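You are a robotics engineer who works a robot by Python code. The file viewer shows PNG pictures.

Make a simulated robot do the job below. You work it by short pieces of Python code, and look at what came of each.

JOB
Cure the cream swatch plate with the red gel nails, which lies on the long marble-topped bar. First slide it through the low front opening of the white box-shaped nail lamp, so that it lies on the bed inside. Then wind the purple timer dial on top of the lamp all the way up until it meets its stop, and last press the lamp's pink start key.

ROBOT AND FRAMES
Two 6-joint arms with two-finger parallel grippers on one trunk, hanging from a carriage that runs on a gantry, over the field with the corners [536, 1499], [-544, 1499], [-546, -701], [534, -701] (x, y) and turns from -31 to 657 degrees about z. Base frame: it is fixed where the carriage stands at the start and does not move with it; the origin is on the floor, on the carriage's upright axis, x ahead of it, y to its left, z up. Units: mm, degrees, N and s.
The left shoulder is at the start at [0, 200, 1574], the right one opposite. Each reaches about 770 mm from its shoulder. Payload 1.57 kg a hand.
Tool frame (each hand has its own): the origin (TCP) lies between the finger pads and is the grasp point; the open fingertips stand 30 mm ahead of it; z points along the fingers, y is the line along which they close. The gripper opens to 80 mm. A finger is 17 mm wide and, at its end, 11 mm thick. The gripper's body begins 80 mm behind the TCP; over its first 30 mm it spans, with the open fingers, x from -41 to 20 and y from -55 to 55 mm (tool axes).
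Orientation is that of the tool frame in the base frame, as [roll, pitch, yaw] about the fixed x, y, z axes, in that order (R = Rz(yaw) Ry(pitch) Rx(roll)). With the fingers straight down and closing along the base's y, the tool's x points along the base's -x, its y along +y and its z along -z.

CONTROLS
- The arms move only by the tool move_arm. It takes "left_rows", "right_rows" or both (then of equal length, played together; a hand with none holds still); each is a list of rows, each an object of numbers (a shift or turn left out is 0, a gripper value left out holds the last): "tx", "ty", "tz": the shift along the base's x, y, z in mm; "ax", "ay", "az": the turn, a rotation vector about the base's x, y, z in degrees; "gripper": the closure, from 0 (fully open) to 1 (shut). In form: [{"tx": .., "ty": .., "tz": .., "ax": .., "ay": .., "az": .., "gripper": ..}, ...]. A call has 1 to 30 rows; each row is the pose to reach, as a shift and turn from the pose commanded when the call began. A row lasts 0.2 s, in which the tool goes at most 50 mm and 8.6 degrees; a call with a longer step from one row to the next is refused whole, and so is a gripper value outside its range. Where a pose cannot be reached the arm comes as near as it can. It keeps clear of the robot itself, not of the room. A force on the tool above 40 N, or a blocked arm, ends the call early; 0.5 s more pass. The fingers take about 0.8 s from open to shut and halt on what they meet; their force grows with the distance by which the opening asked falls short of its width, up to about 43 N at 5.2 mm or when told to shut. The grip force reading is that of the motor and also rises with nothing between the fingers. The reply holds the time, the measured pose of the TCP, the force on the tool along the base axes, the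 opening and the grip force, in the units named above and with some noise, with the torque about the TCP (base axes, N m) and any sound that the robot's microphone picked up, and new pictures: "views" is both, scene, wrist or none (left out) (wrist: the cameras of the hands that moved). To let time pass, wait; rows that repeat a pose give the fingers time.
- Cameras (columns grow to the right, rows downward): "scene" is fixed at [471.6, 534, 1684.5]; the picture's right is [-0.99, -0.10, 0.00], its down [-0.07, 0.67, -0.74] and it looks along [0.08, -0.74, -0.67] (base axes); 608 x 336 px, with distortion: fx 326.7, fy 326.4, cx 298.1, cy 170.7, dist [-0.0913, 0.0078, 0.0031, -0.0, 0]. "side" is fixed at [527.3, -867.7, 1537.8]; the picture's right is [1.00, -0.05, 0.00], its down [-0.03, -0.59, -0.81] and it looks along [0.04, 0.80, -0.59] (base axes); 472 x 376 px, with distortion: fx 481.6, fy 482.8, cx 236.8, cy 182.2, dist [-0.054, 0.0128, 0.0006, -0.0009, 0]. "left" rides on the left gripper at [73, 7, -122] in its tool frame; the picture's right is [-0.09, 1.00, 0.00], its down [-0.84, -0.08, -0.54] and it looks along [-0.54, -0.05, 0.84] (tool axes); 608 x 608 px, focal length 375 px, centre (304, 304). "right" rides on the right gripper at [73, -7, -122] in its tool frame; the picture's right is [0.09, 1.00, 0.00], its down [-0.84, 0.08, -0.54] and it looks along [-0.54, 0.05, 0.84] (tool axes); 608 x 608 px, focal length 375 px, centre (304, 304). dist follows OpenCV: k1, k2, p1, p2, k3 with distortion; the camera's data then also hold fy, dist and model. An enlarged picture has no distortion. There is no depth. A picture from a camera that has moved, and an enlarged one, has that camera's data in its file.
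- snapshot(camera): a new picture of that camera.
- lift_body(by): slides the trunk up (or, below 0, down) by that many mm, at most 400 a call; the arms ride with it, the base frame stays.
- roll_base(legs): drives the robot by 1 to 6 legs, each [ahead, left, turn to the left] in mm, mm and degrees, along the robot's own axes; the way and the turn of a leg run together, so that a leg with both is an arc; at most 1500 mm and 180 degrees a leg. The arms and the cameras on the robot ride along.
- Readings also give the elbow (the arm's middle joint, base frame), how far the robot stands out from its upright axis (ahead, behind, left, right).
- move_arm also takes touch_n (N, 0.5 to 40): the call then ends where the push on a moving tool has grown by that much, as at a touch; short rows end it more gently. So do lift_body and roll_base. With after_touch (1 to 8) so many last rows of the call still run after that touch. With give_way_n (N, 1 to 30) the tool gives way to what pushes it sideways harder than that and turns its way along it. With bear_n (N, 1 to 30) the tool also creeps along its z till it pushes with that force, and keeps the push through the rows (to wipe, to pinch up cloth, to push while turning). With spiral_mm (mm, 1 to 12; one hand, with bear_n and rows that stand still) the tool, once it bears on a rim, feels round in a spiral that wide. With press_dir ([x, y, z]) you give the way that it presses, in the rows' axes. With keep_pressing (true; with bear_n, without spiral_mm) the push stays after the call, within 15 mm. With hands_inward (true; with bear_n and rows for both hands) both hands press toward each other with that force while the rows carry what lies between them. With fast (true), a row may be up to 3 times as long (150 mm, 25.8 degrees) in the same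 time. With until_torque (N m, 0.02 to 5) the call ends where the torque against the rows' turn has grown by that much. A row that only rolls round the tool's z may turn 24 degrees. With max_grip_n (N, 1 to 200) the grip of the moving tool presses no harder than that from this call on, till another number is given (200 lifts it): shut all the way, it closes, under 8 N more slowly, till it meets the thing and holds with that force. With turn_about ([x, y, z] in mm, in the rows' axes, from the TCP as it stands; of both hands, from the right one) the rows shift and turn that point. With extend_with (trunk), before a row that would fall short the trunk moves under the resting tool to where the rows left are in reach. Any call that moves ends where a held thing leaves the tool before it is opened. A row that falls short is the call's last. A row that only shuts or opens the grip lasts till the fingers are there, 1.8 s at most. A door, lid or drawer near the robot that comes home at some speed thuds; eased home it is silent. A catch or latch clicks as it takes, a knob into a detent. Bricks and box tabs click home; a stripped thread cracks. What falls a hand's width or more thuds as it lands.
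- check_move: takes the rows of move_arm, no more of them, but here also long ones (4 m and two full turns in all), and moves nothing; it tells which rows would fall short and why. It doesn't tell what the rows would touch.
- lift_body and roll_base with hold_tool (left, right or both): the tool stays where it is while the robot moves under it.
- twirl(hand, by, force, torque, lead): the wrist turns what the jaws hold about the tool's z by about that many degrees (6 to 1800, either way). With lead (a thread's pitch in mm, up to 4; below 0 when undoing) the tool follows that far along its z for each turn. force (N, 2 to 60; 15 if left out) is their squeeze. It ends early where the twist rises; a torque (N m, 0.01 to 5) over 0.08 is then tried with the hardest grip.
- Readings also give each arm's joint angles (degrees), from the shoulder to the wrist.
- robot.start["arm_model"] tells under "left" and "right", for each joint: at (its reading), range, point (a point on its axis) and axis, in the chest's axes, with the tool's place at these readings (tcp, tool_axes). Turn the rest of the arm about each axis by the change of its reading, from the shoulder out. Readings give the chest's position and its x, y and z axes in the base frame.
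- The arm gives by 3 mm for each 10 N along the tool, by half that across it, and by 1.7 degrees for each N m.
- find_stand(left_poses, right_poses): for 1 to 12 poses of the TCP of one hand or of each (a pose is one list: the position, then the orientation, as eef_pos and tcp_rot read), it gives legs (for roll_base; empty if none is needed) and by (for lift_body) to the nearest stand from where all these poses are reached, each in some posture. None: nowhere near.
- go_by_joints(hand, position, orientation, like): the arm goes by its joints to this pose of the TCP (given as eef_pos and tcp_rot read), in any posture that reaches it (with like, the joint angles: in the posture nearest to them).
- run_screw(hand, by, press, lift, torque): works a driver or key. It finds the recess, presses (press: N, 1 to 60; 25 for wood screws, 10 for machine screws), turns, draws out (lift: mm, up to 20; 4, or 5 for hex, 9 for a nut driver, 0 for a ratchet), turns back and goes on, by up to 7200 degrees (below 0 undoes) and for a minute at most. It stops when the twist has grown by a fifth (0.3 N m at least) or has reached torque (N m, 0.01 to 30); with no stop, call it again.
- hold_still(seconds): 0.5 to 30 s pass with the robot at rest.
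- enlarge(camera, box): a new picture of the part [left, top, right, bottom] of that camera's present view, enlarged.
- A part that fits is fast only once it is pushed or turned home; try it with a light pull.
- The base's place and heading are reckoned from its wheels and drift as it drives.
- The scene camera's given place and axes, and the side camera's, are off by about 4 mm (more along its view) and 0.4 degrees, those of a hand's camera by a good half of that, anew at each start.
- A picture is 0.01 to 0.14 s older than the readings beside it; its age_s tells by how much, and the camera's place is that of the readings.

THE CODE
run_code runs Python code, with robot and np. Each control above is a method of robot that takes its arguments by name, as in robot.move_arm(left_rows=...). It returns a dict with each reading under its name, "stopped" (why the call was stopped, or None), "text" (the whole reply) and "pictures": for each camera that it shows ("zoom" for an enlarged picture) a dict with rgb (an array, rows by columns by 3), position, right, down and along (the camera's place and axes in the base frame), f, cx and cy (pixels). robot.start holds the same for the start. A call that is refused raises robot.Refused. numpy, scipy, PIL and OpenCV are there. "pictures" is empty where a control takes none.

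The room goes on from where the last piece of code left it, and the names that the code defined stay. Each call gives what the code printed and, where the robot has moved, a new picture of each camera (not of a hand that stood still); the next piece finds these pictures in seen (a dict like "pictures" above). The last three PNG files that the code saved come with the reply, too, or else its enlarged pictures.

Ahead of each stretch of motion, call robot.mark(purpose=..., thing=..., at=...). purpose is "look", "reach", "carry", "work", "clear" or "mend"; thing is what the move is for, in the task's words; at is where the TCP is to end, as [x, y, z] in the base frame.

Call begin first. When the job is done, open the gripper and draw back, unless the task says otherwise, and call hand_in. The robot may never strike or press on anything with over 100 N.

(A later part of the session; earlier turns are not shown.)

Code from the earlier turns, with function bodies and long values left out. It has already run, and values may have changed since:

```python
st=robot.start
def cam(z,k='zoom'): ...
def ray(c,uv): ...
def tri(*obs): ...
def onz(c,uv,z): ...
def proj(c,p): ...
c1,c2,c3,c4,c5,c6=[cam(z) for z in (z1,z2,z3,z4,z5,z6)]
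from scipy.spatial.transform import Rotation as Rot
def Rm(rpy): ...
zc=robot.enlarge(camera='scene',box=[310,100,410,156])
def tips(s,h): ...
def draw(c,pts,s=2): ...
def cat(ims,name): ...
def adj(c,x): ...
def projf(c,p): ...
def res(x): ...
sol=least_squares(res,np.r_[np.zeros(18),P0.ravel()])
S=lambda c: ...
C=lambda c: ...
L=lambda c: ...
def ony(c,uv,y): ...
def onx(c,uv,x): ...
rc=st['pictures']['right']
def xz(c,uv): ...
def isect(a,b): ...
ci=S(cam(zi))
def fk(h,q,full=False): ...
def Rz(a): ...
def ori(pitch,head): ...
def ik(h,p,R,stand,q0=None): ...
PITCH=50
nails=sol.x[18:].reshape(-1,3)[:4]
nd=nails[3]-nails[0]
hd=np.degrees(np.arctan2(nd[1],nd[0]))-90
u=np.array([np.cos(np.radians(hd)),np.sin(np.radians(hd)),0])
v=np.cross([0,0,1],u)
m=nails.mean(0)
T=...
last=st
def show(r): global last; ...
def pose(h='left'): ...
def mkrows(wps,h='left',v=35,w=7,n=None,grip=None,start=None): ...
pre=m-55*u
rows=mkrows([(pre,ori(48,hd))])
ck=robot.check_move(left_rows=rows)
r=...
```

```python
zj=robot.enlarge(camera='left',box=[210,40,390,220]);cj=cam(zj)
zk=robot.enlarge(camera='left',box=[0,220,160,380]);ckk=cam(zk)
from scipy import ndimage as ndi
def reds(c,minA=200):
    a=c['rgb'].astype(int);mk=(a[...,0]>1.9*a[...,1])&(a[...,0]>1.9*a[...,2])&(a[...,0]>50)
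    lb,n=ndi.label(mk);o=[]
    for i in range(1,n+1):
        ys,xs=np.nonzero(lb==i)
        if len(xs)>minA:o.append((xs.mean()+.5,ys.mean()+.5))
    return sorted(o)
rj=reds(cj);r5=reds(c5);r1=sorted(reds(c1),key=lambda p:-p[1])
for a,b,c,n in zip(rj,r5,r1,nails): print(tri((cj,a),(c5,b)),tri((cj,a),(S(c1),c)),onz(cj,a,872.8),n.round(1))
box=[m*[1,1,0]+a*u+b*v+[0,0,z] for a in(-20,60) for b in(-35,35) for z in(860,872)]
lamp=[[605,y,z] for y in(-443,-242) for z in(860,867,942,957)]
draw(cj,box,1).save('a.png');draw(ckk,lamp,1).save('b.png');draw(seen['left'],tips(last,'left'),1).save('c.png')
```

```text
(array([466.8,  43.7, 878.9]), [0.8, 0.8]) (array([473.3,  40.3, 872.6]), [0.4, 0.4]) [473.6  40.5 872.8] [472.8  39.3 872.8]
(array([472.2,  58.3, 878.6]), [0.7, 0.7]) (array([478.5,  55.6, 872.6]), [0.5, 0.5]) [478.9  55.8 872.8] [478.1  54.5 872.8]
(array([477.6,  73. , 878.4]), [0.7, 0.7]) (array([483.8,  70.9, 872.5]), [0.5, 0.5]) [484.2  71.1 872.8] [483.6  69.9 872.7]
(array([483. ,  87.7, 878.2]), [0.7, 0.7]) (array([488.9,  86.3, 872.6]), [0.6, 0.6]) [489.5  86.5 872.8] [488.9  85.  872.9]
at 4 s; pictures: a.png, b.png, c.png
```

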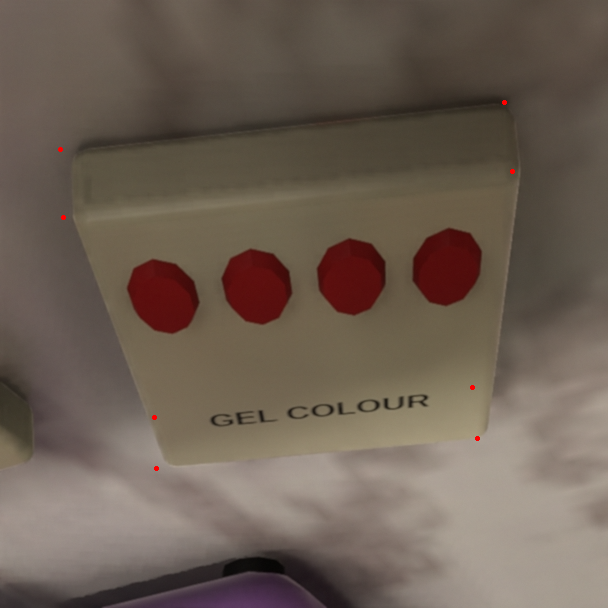

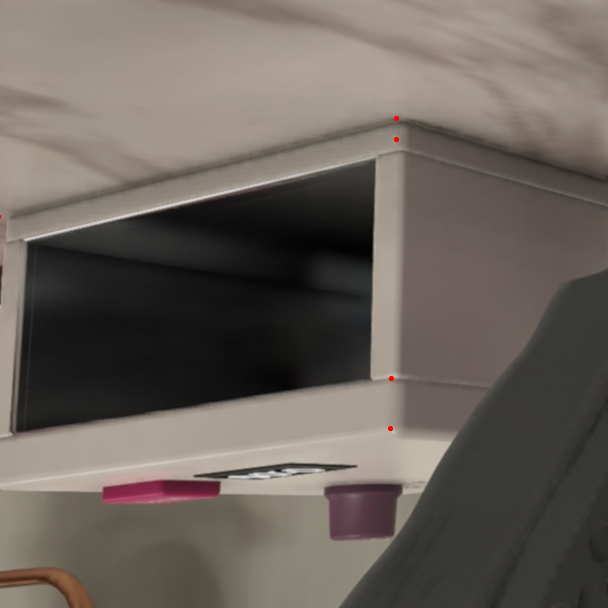

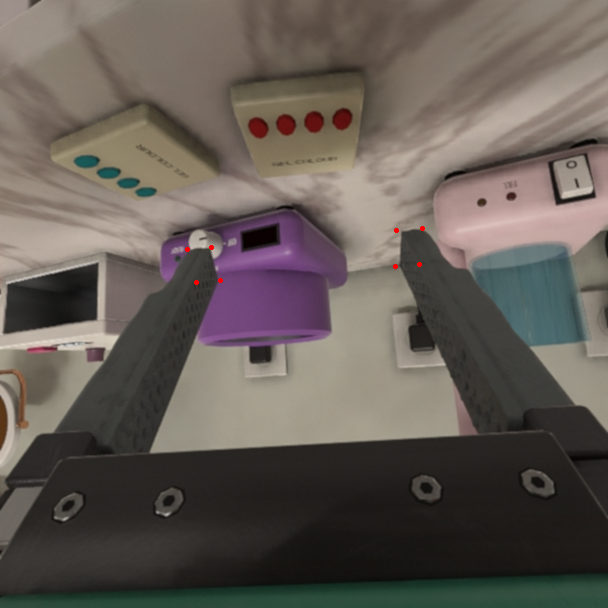

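```python
g=m-18.5*u+1.2*v;g[2]=887.5
rows=mkrows([(g,ori(50,hd))],v=22)
r=robot.move_arm(left_rows=rows);show(r);print(g)
zj=robot.enlarge(camera='side',box=[150,140,240,212])
```

```text
stopped: None
time: 6.1
left_eef_pos: [465.1, 70.0, 888.6]
left_tcp_rot: [179.8, 49.8, 160.4]
left_wrist_force: [-0.2, 1.0, 0.3]
left_wrist_torque: [-0.05, 0.02, 0.01]
left_gripper_width: 80.0
left_gripper_force: 0.1
left_joint angles: [-13.7, 12.5, 0.0, 59.8, 10.8, -22.9, -13.8]
left_elbow: [95.8, 174.4, 1139.6]
right_eef_pos: [345.1, -427.8, 849.9]
right_tcp_rot: [180.0, 0.0, 180.0]
right_wrist_force: [0.0, -0.3, 0.7]
right_wrist_torque: [0.03, 0.01, 0.05]
right_gripper_width: 80.2
right_gripper_force: 0.0
right_joint angles: [33.5, 45.9, 0.0, 9.0, 0.0, -54.9, -33.5]
right_elbow: [200.8, -330.3, 1235.1]
left joints allow a turn about the tool's z of: [160.0, -180.0]
trunk travel left (down, up): [-424.0, 212.0]
robot x, y, heading: [-0.1, -1.1, 0.1]
stands out: [509.0, 94.0, 276.0, 483.0]
chest position: [0.9, -0.6, 1423.6]
chest axes: [[1.0, 0.0, 0.0], [0.0, 1.0, 0.0], [0.0, 0.0, 1.0]]
[463.78706313  69.45483962 887.5       ]
at 6 s; pictures: scene, left, side, 025_zoom.png
```

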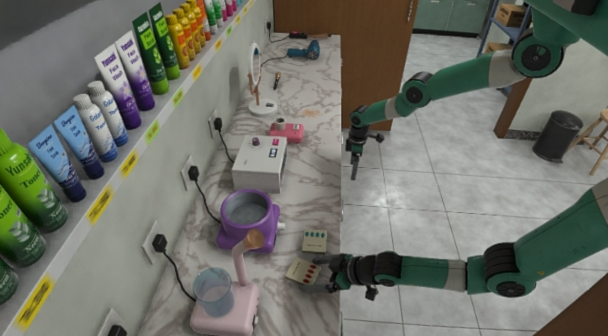

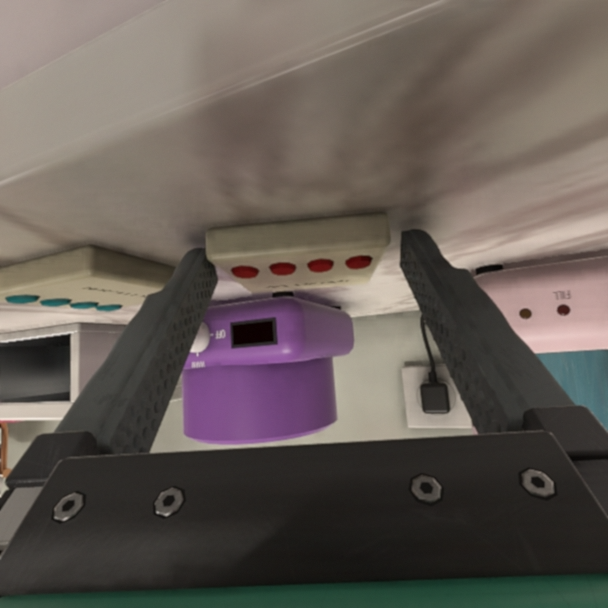

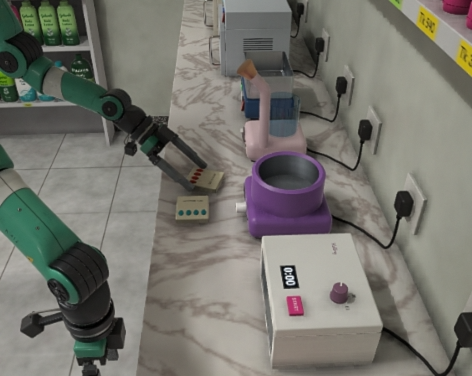

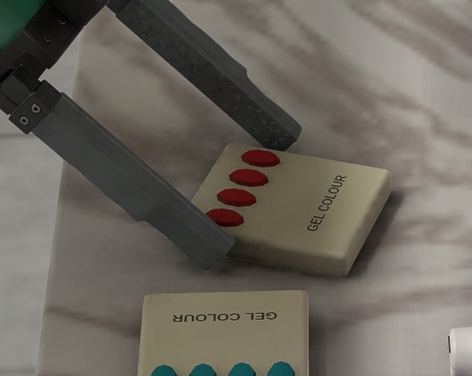

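```python
za_=robot.enlarge(camera='left',box=[160,200,280,320]);zb_=robot.enlarge(camera='left',box=[340,180,460,300])
box=[m*[1,1,0]+a*u+(b+1.2)*v+[0,0,z] for a in(-20,0,60) for b in(-35,35) for z in(860,872)]
cat([draw(cam(za_),box+tips(last,'left'),1),draw(cam(zb_),box+tips(last,'left'),1)],'a.png')
```

```text
at 6 s; pictures: a.png
```

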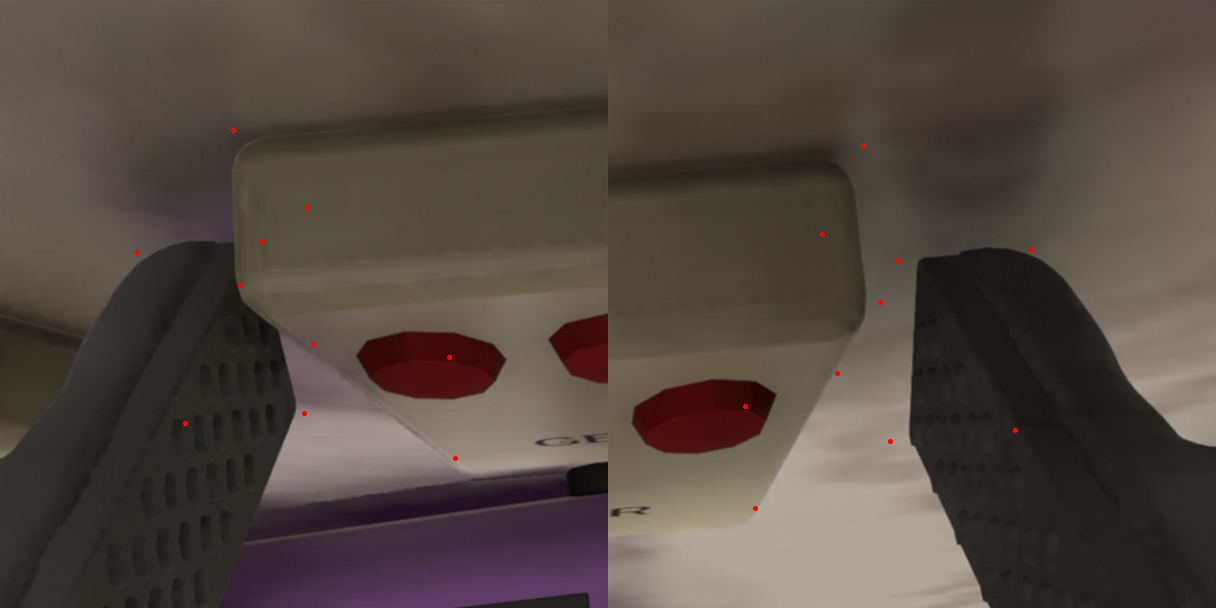

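```python
d=-1.5*v
r=robot.move_arm(left_rows=[dict(tx=float(d[0]),ty=float(d[1]),tz=-0.7,gripper=1)],max_grip_n=32);show(r)
grasp_p,grasp_R=pose()
```

```text
stopped: None
time: 7.2
left_eef_pos: [464.3, 68.2, 886.6]
left_tcp_rot: [179.6, 49.9, 160.5]
left_wrist_force: [-0.1, 0.8, -0.2]
left_wrist_torque: [-0.01, 0.01, 0.0]
left_gripper_width: 68.7
left_gripper_force: 28.3
left_joint angles: [-14.0, 12.5, 0.0, 59.5, 10.2, -22.5, -13.0]
left_elbow: [95.8, 174.4, 1139.6]
right_eef_pos: [345.0, -427.8, 849.9]
right_tcp_rot: [180.0, 0.0, 180.0]
right_wrist_force: [0.5, 0.0, 0.5]
right_wrist_torque: [-0.01, -0.02, 0.0]
right_gripper_width: 80.2
right_gripper_force: 0.0
right_joint angles: [33.5, 45.9, 0.0, 9.0, 0.0, -54.9, -33.5]
right_elbow: [200.8, -330.3, 1235.1]
left joints allow a turn about the tool's z of: [160.0, -180.0]
trunk travel left (down, up): [-424.0, 212.0]
robot x, y, heading: [-0.1, -1.1, 0.1]
stands out: [506.0, 94.0, 276.0, 483.0]
chest position: [0.9, -0.6, 1423.6]
chest axes: [[1.0, 0.0, 0.0], [0.0, 1.0, 0.0], [0.0, 0.0, 1.0]]
at 7 s; pictures: scene, left, side
```

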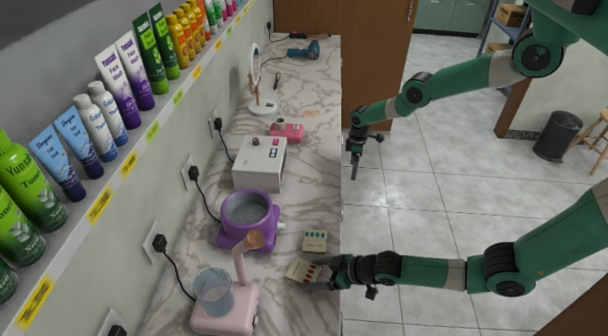

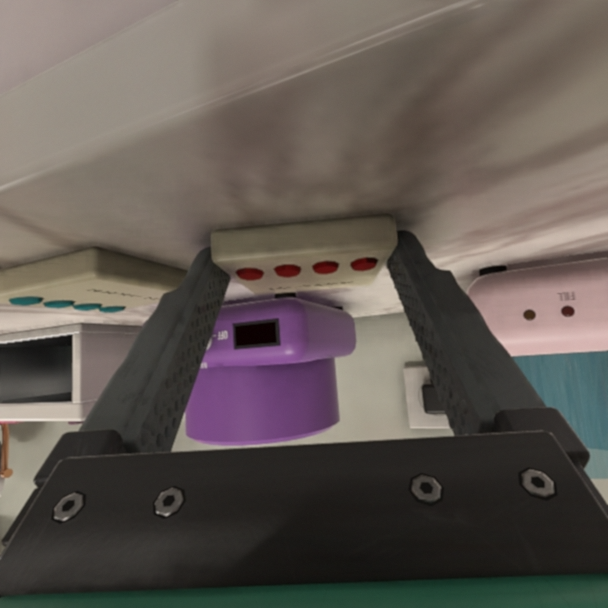

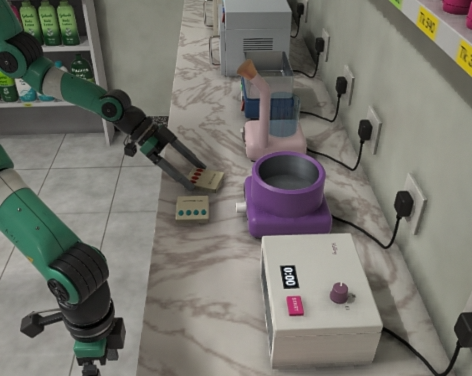

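```python
zg0=robot.enlarge(camera='left',box=[190,140,420,370])
lift=np.array([378,118,924.]);Rl=Rz(13-(-19.5))@grasp_R
print(ik('left',lift,Rl,(0,0,0,1423.6)))
rows=mkrows([(grasp_p+[-8,4,16],grasp_R),(lift,Rl)],v=20,w=6)
print(len(rows),robot.check_move(left_rows=rows)['text'])
robot.mark(purpose='carry',thing='cream swatch plate with the red gel nails',at=[630,-343,897])
r=robot.move_arm(left_rows=rows);show(r)
zg1=robot.enlarge(camera='left',box=[190,140,420,370])
print(reds(cam(zg0)),reds(cam(zg1)))
def leg_for(dx,dy,dh,h0=0):
    th=np.radians(dh);k=(th/2)/np.sin(th/2) if dh else 1
    a=Rz(-h0-dh/2)@np.array([dx,dy,0.])*k;return [round(float(a[0]),1),round(float(a[1]),1),dh]
leg=leg_for(95,-372,-15);print(leg)
b=np.zeros(3)
for i in range(10):
    b+=Rz(leg[2]*(i+.5)/10)@np.array([leg[0],leg[1],0])/10;Rb=Rz(leg[2]*(i+1)/10)
    print(i,(b+Rb@lift).round(),[(b+Rb@(lift+Rz(13)@[79,s,-27])).round() for s in(-35,35)],'rfinger',(b+Rb@[357,-372,830]).round())
```

```text
(array([-30.,  -4.,   0.,  90., -41., -53.,  59.]), 0.0)
8 every row is in reach
stopped: None
time: 9.4
left_eef_pos: [377.5, 117.6, 925.0]
left_tcp_rot: [179.8, 50.1, -167.1]
left_wrist_force: [0.0, 0.0, -0.8]
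left_wrist_torque: [0.01, 0.0, 0.01]
left_gripper_width: 68.7
left_gripper_force: 25.4
left_joint angles: [-30.0, -4.5, 0.0, 90.1, -41.2, -52.6, 58.8]
left_elbow: [9.9, 194.5, 1121.4]
right_eef_pos: [345.0, -427.8, 849.9]
right_tcp_rot: [180.0, 0.0, 180.0]
right_wrist_force: [-0.4, -0.4, 0.5]
right_wrist_torque: [0.02, 0.0, 0.0]
right_gripper_width: 80.2
right_gripper_force: 0.1
right_joint angles: [33.5, 45.9, 0.0, 9.0, 0.0, -54.9, -33.5]
right_elbow: [200.8, -330.3, 1235.1]
left joints allow a turn about the tool's z of: [230.0, -110.0]
trunk travel left (down, up): [-424.0, 212.0]
robot x, y, heading: [-0.1, -1.1, 0.1]
stands out: [415.0, 94.0, 286.0, 483.0]
chest position: [0.9, -0.6, 1423.6]
chest axes: [[1.0, 0.0, 0.0], [0.0, 1.0, 0.0], [0.0, 0.0, 1.0]]
[(np.float64(163.3853068815871), np.float64(355.465282083075)), (np.float64(257.0040085515767), np.float64(345.8452699091395)), (np.float64(355.3552927927928), np.float64(337.82263513513516)), (np.float64(454.88244714926327), np.float64(330.61467008328))] [(np.float64(163.57682030728122), np.float64(355.4131596526386)), (np.float64(258.7018140589569), np.float64(345.187074829932)), (np.float64(355.2532621589561), np.float64(337.4578884934757)), (np.float64(454.81714812538416), np.float64(329.6216963736939))]
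[143.2, -357.4, -15]
0 [395.  72. 924.] [array([479.,  54., 897.]), array([465., 122., 897.])] rfinger [ 361. -417.  830.]
1 [410.  26. 924.] [array([494.,   5., 897.]), array([482.,  74., 897.])] rfinger [ 364. -462.  830.]
2 [425. -21. 924.] [array([508., -44., 897.]), array([498.,  25., 897.])] rfinger [ 365. -508.  830.]
3 [438. -68. 924.] [array([521., -93., 897.]), array([512., -23., 897.])] rfinger [ 366. -553.  830.]
4 [ 450. -115.  924.] [array([ 532., -142.,  897.]), array([525., -73., 897.])] rfinger [ 365. -598.  830.]
5 [ 461. -163.  924.] [array([ 542., -192.,  897.]), array([ 537., -122.,  897.])] rfinger [ 363. -644.  830.]
6 [ 470. -211.  924.] [array([ 550., -242.,  897.]), array([ 547., -172.,  897.])] rfinger [ 360. -689.  830.]
7 [ 478. -259.  924.] [array([ 558., -293.,  897.]), array([ 557., -223.,  897.])] rfinger [ 356. -734.  830.]
8 [ 485. -307.  924.] [array([ 564., -343.,  897.]), array([ 564., -273.,  897.])] rfinger [ 350. -779.  830.]
9 [ 491. -356.  924.] [array([ 568., -394.,  897.]), array([ 571., -324.,  897.])] rfinger [ 344. -824.  830.]
at 9 s; pictures: scene, left, side, 031_zoom.png, 034_zoom.png
```

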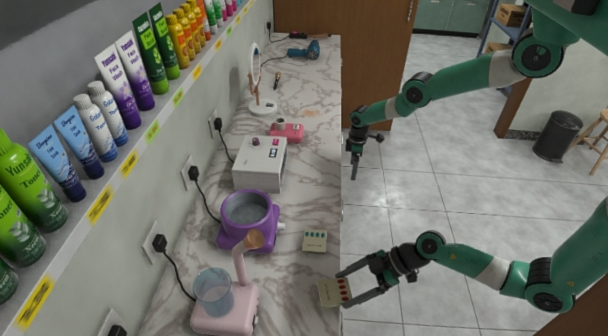

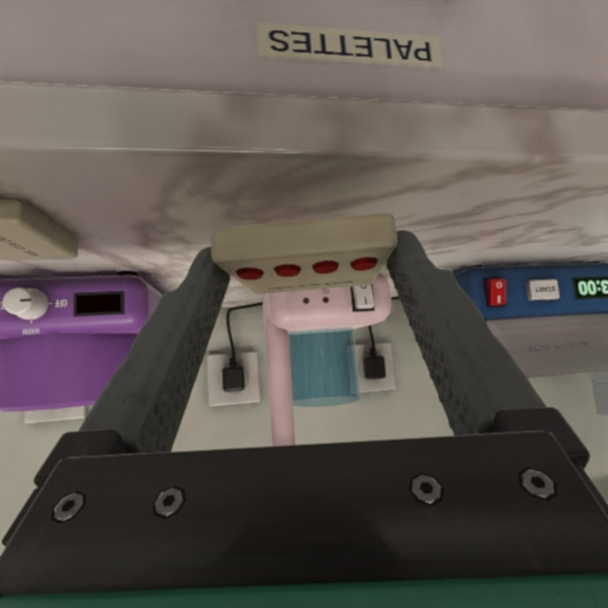

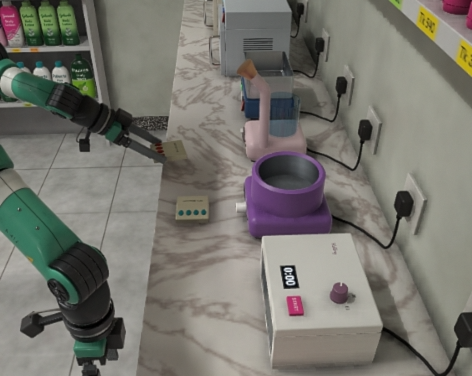

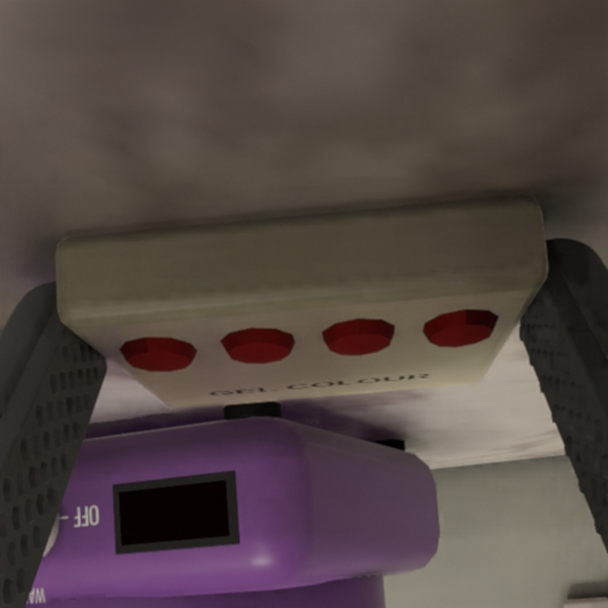

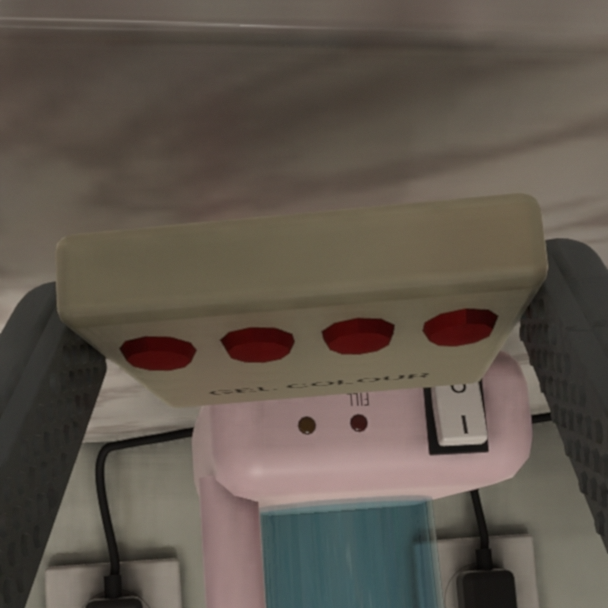

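```python
leg=leg_for(82,-374,-16);print(leg,ik('left',[630,-343,897],ori(50,0),(82,-374,-16,1423.6)))
r=robot.roll_base(legs=[leg]);show(r)
```

```text
[133.7, -360.1, -16] (array([-11.,  24.,   0.,  44., -45., -29.,  59.]), 0.0)
stopped: None
time: 12.1
left_eef_pos: [477.2, -366.8, 924.9]
left_tcp_rot: [179.9, 50.0, 177.1]
left_wrist_force: [-0.9, 0.1, -0.7]
left_wrist_torque: [0.01, 0.01, 0.0]
left_gripper_width: 68.7
left_gripper_force: 25.9
left_joint angles: [-29.9, -4.5, 0.0, 90.1, -41.1, -52.5, 58.7]
left_elbow: [141.8, -190.5, 1116.7]
right_eef_pos: [298.1, -882.9, 850.2]
right_tcp_rot: [179.9, 0.0, 164.4]
right_wrist_force: [0.3, -0.2, -0.5]
right_wrist_torque: [0.01, -0.02, 0.0]
right_gripper_width: 80.2
right_gripper_force: 0.1
right_joint angles: [33.5, 45.9, 0.0, 9.0, 0.0, -54.9, -33.5]
right_elbow: [182.9, -749.5, 1236.7]
trunk travel left (down, up): [-424.0, 212.0]
robot x, y, heading: [81.2, -383.3, -15.7]
stands out: [414.0, 94.0, 286.0, 483.0]
chest position: [82.0, -377.9, 1425.1]
chest axes: [[0.9625, -0.2712, 0.0], [0.2712, 0.9625, -0.0001], [0.0, 0.0001, 1.0]]
at 12 s; pictures: scene, right, left, side
```

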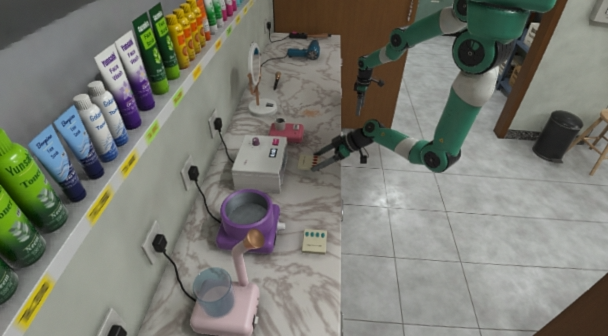

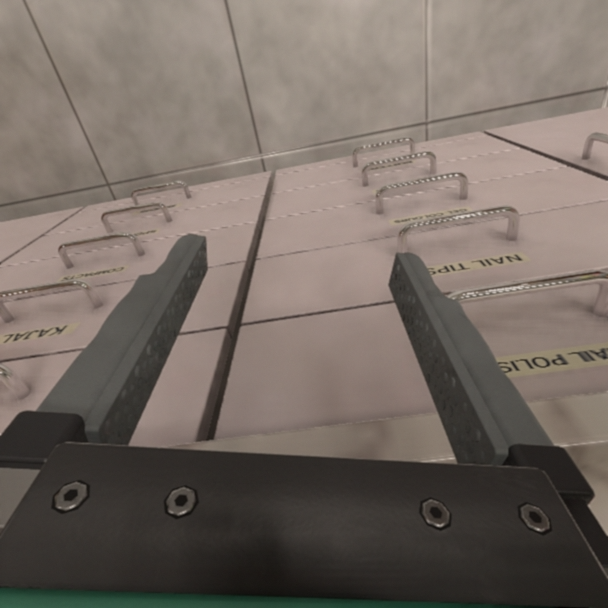

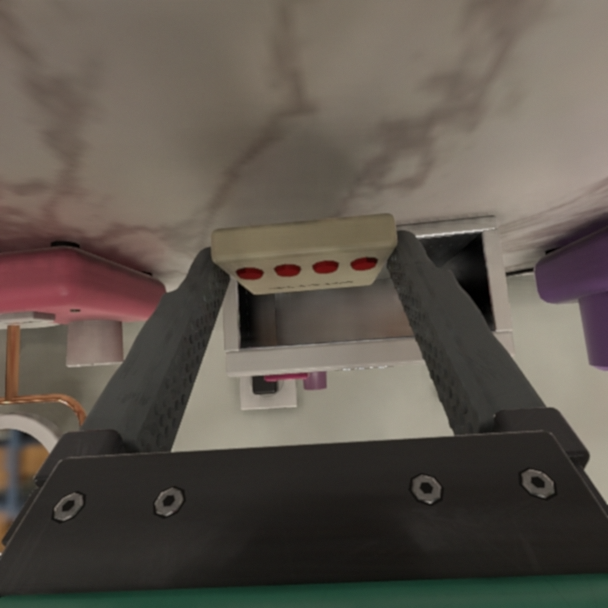

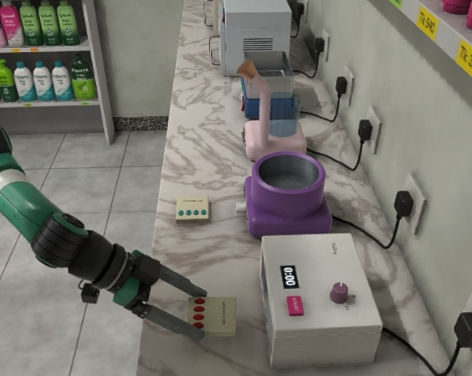

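```python
zl=robot.enlarge(camera='left',box=[210,140,530,460]);cl=cam(zl)
zm=robot.enlarge(camera='side',box=[165,270,285,366]);cm=S(cam(zm))
zn=robot.enlarge(camera='scene',box=[260,130,370,190]);cn=C(cam(zn))
lamp=[[605,y,z] for y in(-443,-435,-250,-242) for z in(860,870,942,958)]+[[757,y,z] for y in(-435,-250) for z in(870,942)]+[[711,-387,980]]
draw(cl,lamp,2).save('a.png');cat([draw(cm,tips(last,'left'),1),draw(cn,tips(last,'left'),1)],'b.png')
p,R=pose()
rm_=sorted(reds(cm,100),key=lambda p:-p[1]);rn=sorted([q for q in reds(cn,60) if q[0]>250],key=lambda p:p[1])
for a,b,n in zip(rm_,rn,nails): print(tri((cm,a),(cn,b)),(p+R@grasp_R.T@(n-grasp_p)).round(1))
```

```text
(array([ 492.6, -392.3,  911.4]), [0.8, 0.8]) [ 493.5 -392.2  911.2]
(array([ 493.2, -376.7,  911.2]), [0.2, 0.2]) [ 494.3 -376.1  911.2]
(array([ 494. , -360.8,  910.9]), [0.2, 0.2]) [ 495.2 -359.8  911. ]
(array([ 496.4, -345.5,  911.6]), [1.4, 1.4]) [ 496.1 -343.7  911.2]
at 12 s; pictures: a.png, b.png
```

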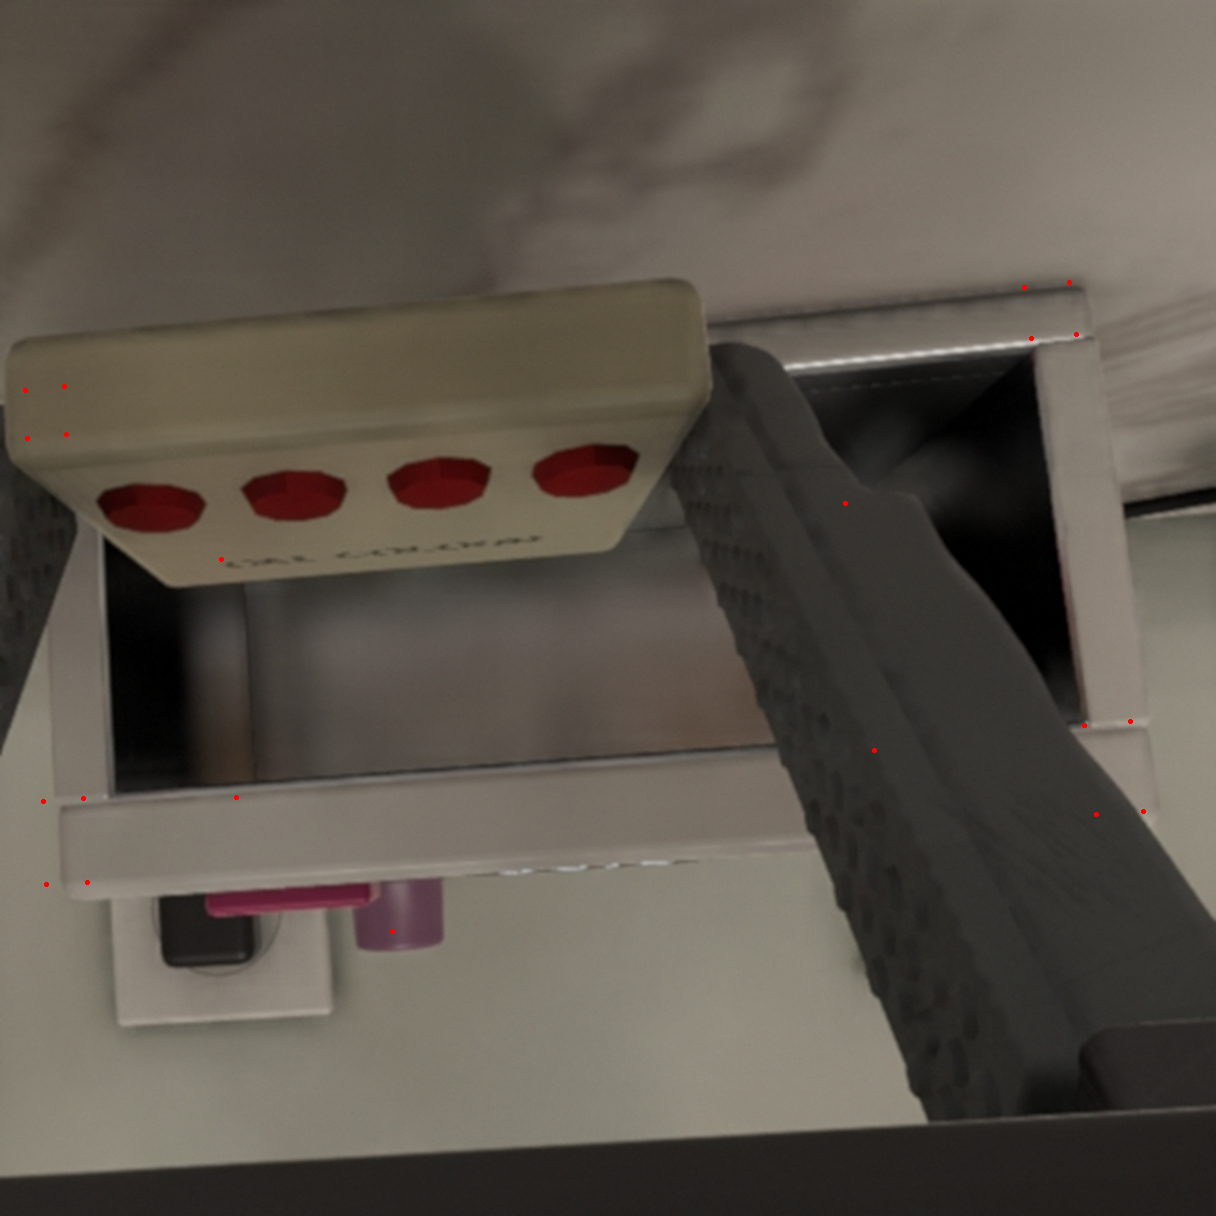

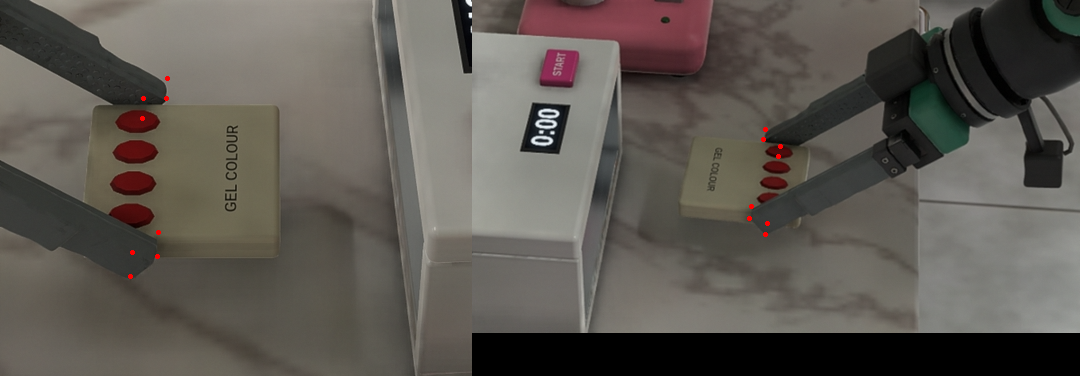

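```python
Rin=Rz(19.4)@grasp_R
rows=mkrows([([520,-342,903.5],Rin),([627,-341,900],Rin)],v=20,w=6)
ck=robot.check_move(left_rows=rows)['text'];print(len(rows),ck)
if 'every row is in reach' in ck:
    robot.mark(purpose='carry',thing='cream swatch plate with the red gel nails, through the front opening onto the bed of the nail lamp',at=[627,-341,897])
    r=robot.move_arm(left_rows=rows);show(r)
    zm=robot.enlarge(camera='side',box=[200,250,320,346]);zn=robot.enlarge(camera='scene',box=[240,135,340,195])
```

```text
10 every row is in reach
stopped: None
time: 14.7
left_eef_pos: [626.2, -342.4, 898.8]
left_tcp_rot: [179.3, 49.9, 179.4]
left_wrist_force: [0.8, -0.6, -1.3]
left_wrist_torque: [0.02, 0.02, -0.01]
left_gripper_width: 68.7
left_gripper_force: 25.4
left_joint angles: [-10.4, 22.3, 0.0, 47.3, -43.1, -30.1, 56.2]
left_elbow: [264.4, -250.4, 1156.8]
right_eef_pos: [298.1, -883.3, 850.1]
right_tcp_rot: [179.9, 0.0, 164.4]
right_wrist_force: [-1.2, 0.6, 0.1]
right_wrist_torque: [0.01, -0.01, 0.01]
right_gripper_width: 80.2
right_gripper_force: 0.0
right_joint angles: [33.5, 45.9, 0.0, 9.0, 0.0, -54.9, -33.5]
right_elbow: [183.4, -753.6, 1237.4]
left joints allow a turn about the tool's z of: [230.0, -110.0]
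trunk travel left (down, up): [-424.0, 212.0]
robot x, y, heading: [81.2, -383.8, -15.7]
stands out: [553.0, 94.0, 273.0, 483.0]
chest position: [82.0, -378.3, 1425.1]
chest axes: [[0.9625, -0.2713, -0.0001], [0.2713, 0.9625, 0.0], [0.0001, 0.0, 1.0]]
at 15 s; pictures: scene, left, side, 043_zoom.png, 044_zoom.png
```

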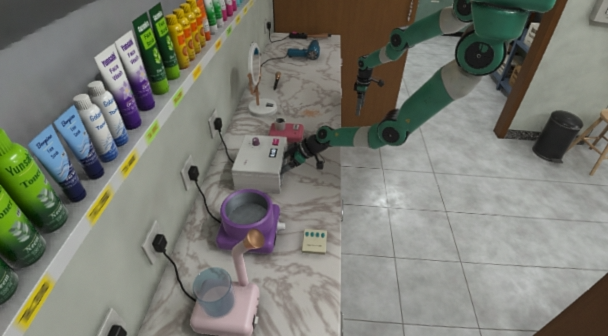

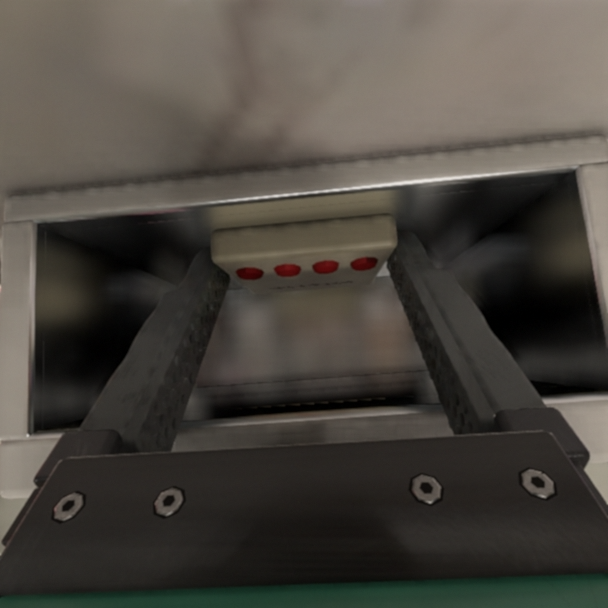

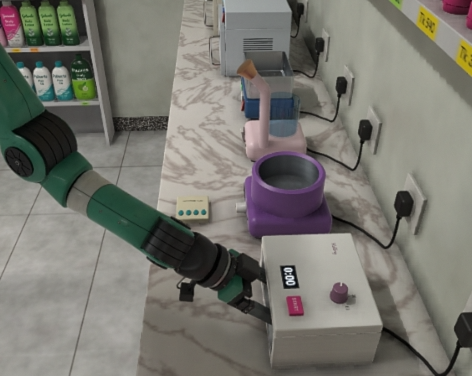

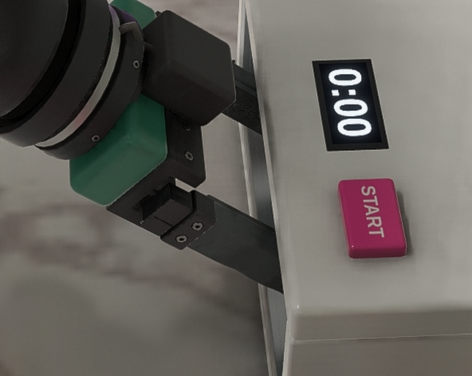

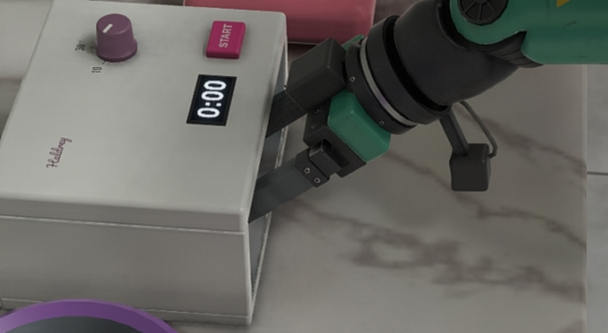

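```python
rows=[dict(tx=1.6*i if i<4 else 5,tz=-1.0*i,ax=-0.1*min(i,3)) for i in range(1,7)]
r=robot.move_arm(left_rows=rows,touch_n=3);show(r)
zl=robot.enlarge(camera='left',box=[170,130,440,400])
```

```text
stopped: stopped in row 4 (left hand): the force on the tool changed by as much as was asked; the commanded pose now lies on the row's line, as far along as the tool got
time: 15.9
left_eef_pos: [630.4, -341.3, 899.2]
left_tcp_rot: [179.9, 50.0, -180.0]
left_wrist_force: [0.3, 0.6, -0.1]
left_wrist_torque: [0.06, 0.0, 0.01]
left_gripper_width: 68.7
left_gripper_force: 25.9
left_joint angles: [-10.1, 23.0, 0.0, 46.0, -43.2, -29.2, 56.7]
left_elbow: [269.6, -253.7, 1157.6]
right_eef_pos: [298.3, -883.3, 850.1]
right_tcp_rot: [179.9, 0.0, 164.4]
right_wrist_force: [0.1, 0.9, 0.1]
right_wrist_torque: [-0.01, -0.01, -0.01]
right_gripper_width: 80.2
right_gripper_force: 0.1
right_joint angles: [33.5, 45.9, 0.0, 9.0, 0.0, -54.9, -33.5]
right_elbow: [183.4, -753.6, 1237.4]
left joints allow a turn about the tool's z of: [230.0, -110.0]
trunk travel left (down, up): [-424.0, 212.0]
robot x, y, heading: [81.3, -383.8, -15.7]
stands out: [556.0, 94.0, 273.0, 483.0]
chest position: [82.1, -378.3, 1425.1]
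chest axes: [[0.9625, -0.2714, 0.0001], [0.2714, 0.9625, 0.0], [-0.0001, 0.0, 1.0]]
stopped in row 4 (left hand): the force on the tool changed by as much as was asked; the commanded pose now lies on the row's line, as far along as the tool got
at 16 s; pictures: scene, left, side, 047_zoom.png
```

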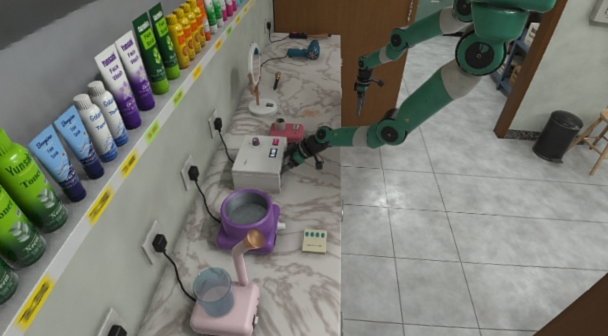

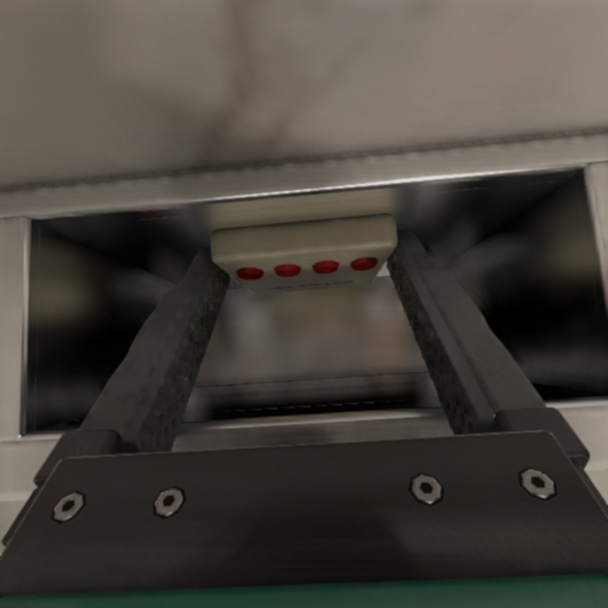

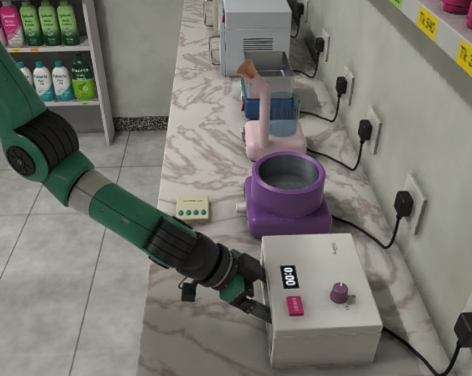

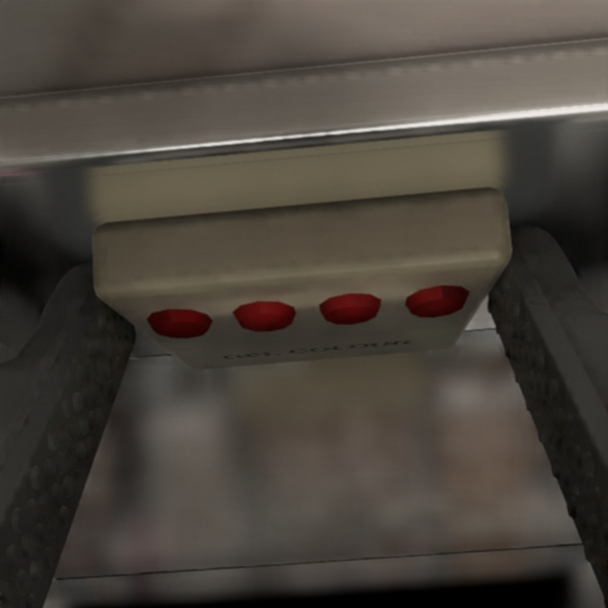

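```python
p,R=pose()
out=np.array([490,-312,918.])
print(ik('left',out,ori(45,-12),(82,-380,-15.7,1425),last['left_joint angles']))
a,_=fk('left',last['left_joint angles']);print('fk offset',p-Rz(-15.7)@a)
rows=[dict(gripper=0)]+mkrows([(p+[-50,0,5],R),(out,ori(45,-12))],v=25,w=6,grip=0)
ck=robot.check_move(left_rows=rows)['text'];print(len(rows),ck)
if 'every row is in reach' in ck:
    robot.mark(purpose='clear',thing='cream swatch plate with the red gel nails',at=[float(x) for x in out])
    r=robot.move_arm(left_rows=rows);show(r)
    zl=robot.enlarge(camera='left',box=[170,120,490,440]);cl=cam(zl)
```

```text
(array([ -9.,  -9.,   0.,  97., -13., -44.,  18.]), 0.0)
fk offset [  83.3309023  -378.46708033 1425.51772953]
9 every row is in reach
stopped: None
time: 18.6
left_eef_pos: [490.0, -313.1, 917.6]
left_tcp_rot: [-179.9, 45.2, 168.2]
left_wrist_force: [-0.6, 0.2, -0.3]
left_wrist_torque: [0.02, 0.0, 0.01]
left_gripper_width: 80.1
left_gripper_force: 0.0
left_joint angles: [-9.5, -9.0, 0.0, 96.4, -13.6, -43.8, 19.5]
left_elbow: [122.9, -179.4, 1121.3]
right_eef_pos: [298.3, -883.4, 850.2]
right_tcp_rot: [179.9, 0.0, 164.4]
right_wrist_force: [-0.2, 0.3, -0.9]
right_wrist_torque: [0.04, -0.03, -0.03]
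right_gripper_width: 80.2
right_gripper_force: 0.1
right_joint angles: [33.5, 45.9, 0.0, 9.0, 0.0, -54.9, -33.5]
right_elbow: [183.4, -753.6, 1237.4]
left joints allow a turn about the tool's z of: [190.0, -150.0]
trunk travel left (down, up): [-424.0, 212.0]
robot x, y, heading: [81.3, -383.8, -15.7]
stands out: [406.0, 94.0, 272.0, 483.0]
chest position: [82.1, -378.3, 1425.1]
chest axes: [[0.9625, -0.2714, 0.0001], [0.2714, 0.9625, 0.0], [0.0, 0.0, 1.0]]
at 19 s; pictures: scene, left, side, 051_zoom.png
```

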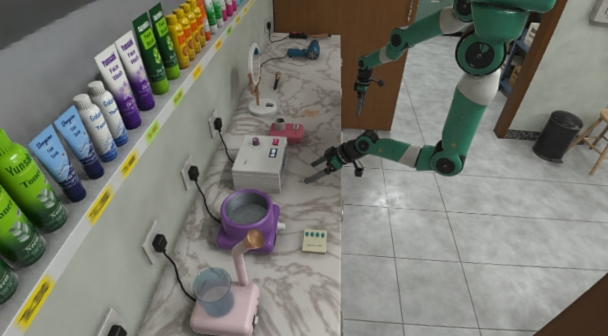

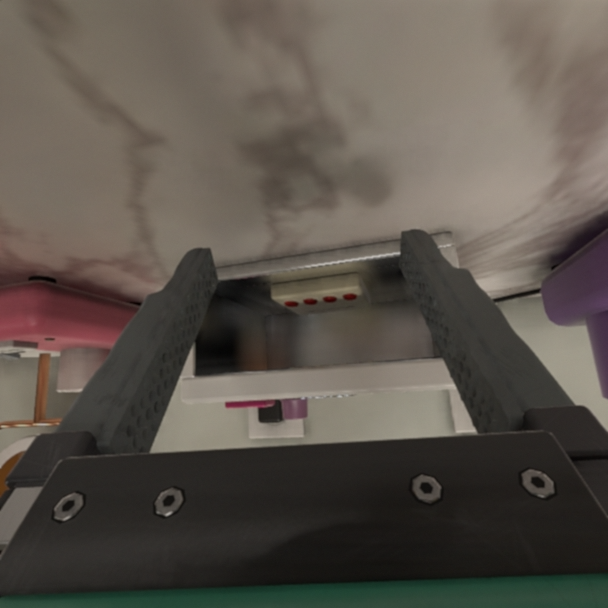

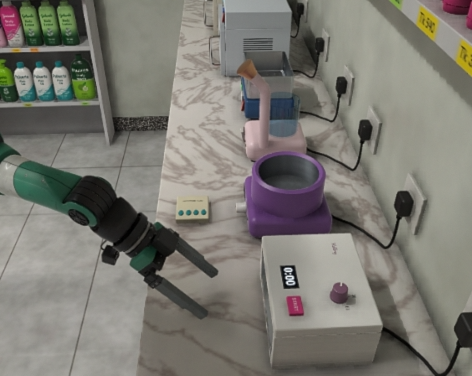

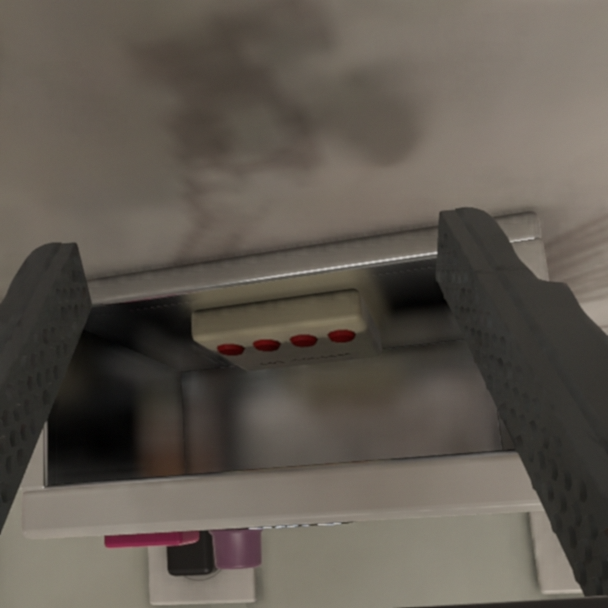

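```python
rr=[q for q in reds(cl,60) if q[1]<400]
print(rr,[proj(cl,p+R@grasp_R.T@(n-grasp_p)) for n in nails],[(p+R@grasp_R.T@(n-grasp_p)).round() for n in nails])
print('dial',tri((ci,(205,116)),(C(c4),(285,46)),(ckk,(363,536)),(cl,(238,565))))
print('key',tri((S(c2),(167,202)),(C(c4),(380,56)),(ckk,(162,499)),(cl,(152,544))))
dial=np.array([711.5,-386,981])
az=-30;rad=351;H=-27
sh=dial[:2]-rad*np.array([np.cos(np.radians(az)),np.sin(np.radians(az))]);bs=sh-(Rz(H)@[0,199.6,0])[:2]
stand=(bs[0],bs[1],H,1635);print(stand)
q=[0,30,0,25,0,-50,0]
for z,ln in[(1060,30),(1035,22),(1010,15),(998,10),(995,5),(995,2),(995,0)]: print(z,ln,ik('left',[dial[0],dial[1],z],ori(ln,az),stand,q))
leg=leg_for(bs[0]-83.3,bs[1]+378.5,H+15.7,-15.7);print(leg)
print(robot.find_stand(left_poses=[[711.5,-386,995,180,0,150]])['text'])
```

```text
[(np.float64(228.2910447761194), np.float64(348.2089552238806)), (np.float64(264.0777777777778), np.float64(343.5888888888889)), (np.float64(302.122754491018), np.float64(339.38023952095807)), (np.float64(340.38516746411483), np.float64(335.4952153110048))] [array([228.8, 344.5]), array([264.1, 340. ]), array([301.1, 335.2]), array([338.5, 330.9])] [array([ 648., -366.,  886.]), array([ 648., -350.,  885.]), array([ 648., -333.,  885.]), array([ 648., -317.,  885.])]
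dial (array([ 710.9, -386.6,  981.4]), [1.2, 1.1, 1.1, 2.4])
key (array([ 640.9, -402.2,  965.7]), [1.7, 0.9, 0.9, 2.3])
(np.float64(316.9085795236485), np.float64(-388.3449022279982), -27, 1635)
1060 30 (array([ -3.,  -4.,   0.,  83.,   0., -50.,  -0.]), 0.0)
1035 22 (array([ -3.,   3.,   0.,  73.,  -0., -54.,  -0.]), 0.0)
1010 15 (array([ -3.,  10.,   0.,  59.,  -0., -54.,  -0.]), 0.0)
998 10 (array([ -3.,  16.,   0.,  48.,  -0., -54.,  -0.]), 0.0)
995 5 (array([ -3.,  22.,   0.,  37.,  -0., -54.,  -0.]), 0.0)
995 2 (array([ -3.,  27.,   0.,  28.,  -0., -53.,  -0.]), 0.0)
995 0 (array([ -3.,  34.,   0.,  14.,  -0., -48.,  -0.]), 1.0)
[221.5, 76.0, -11.3]
legs: None
by: None
at 19 s; pictures: scene, side
```

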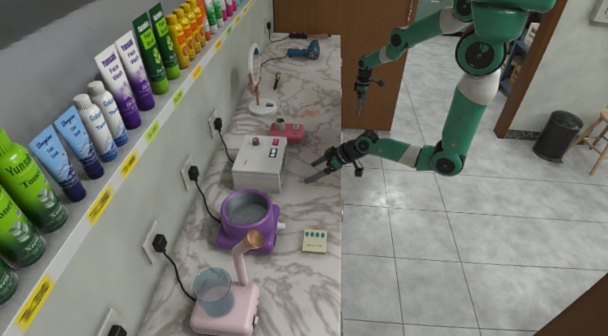

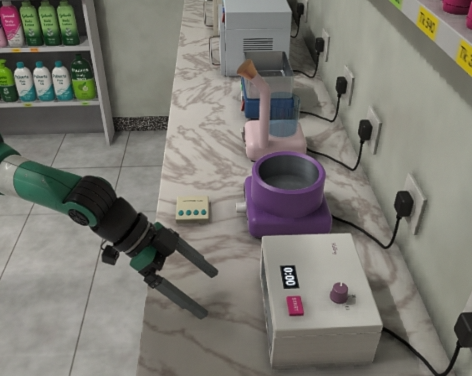

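```python
for ln in (2,4,6,10,15):
    print(ln,robot.find_stand(left_poses=[[711.5,-386,995,180,ln,150]])['text'].replace('\n',' '))
```

```text
2 legs: None by: None
4 legs: None by: None
6 legs: None by: None
10 legs: None by: None
15 legs: None by: None
at 19 s; pictures: scene, side
```

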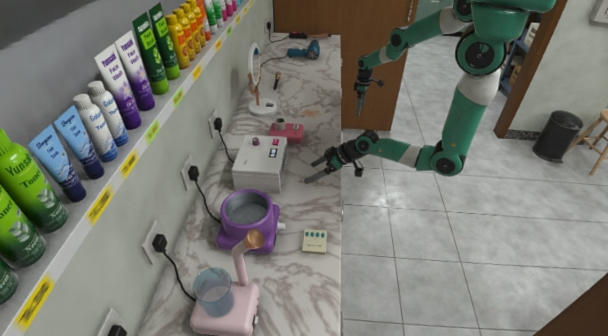

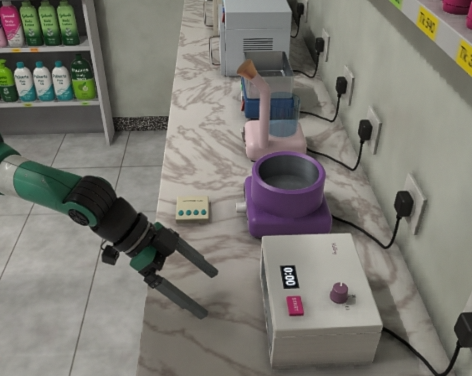

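```python
cur=(83.3,-378.5,-15.7,1425.3)
def equiv(p,R,stand):
    Q=Rz(cur[2]-stand[2]);return np.array([cur[0],cur[1],cur[3]])+Q@(np.array(p,float)-[stand[0],stand[1],stand[3]]),Q@R
W=[equiv([dial[0],dial[1],z],ori(ln,az),stand) for z,ln in[(1060,30),(1035,22),(1010,15),(998,10),(995,5),(995,2),(995,1),(995,0)]]
p0,R0=pose()
def torows(W,p0,R0): return [dict(zip(('tx','ty','tz','ax','ay','az'),[round(float(x),2) for x in np.r_[a-p0,Rot.from_matrix(B@R0.T).as_rotvec(degrees=True)]])) for a,B in W]
print(robot.check_move(left_rows=torows(W,p0,R0))['text'])
for x in (500,560,620): print(x,robot.find_stand(left_poses=[[x,-386,995,180,4,150]])['text'].replace('\n',' '))
```

```text
every row is in reach
500 legs: None by: None
560 legs: None by: None
620 legs: None by: None
at 19 s; pictures: scene, side
```

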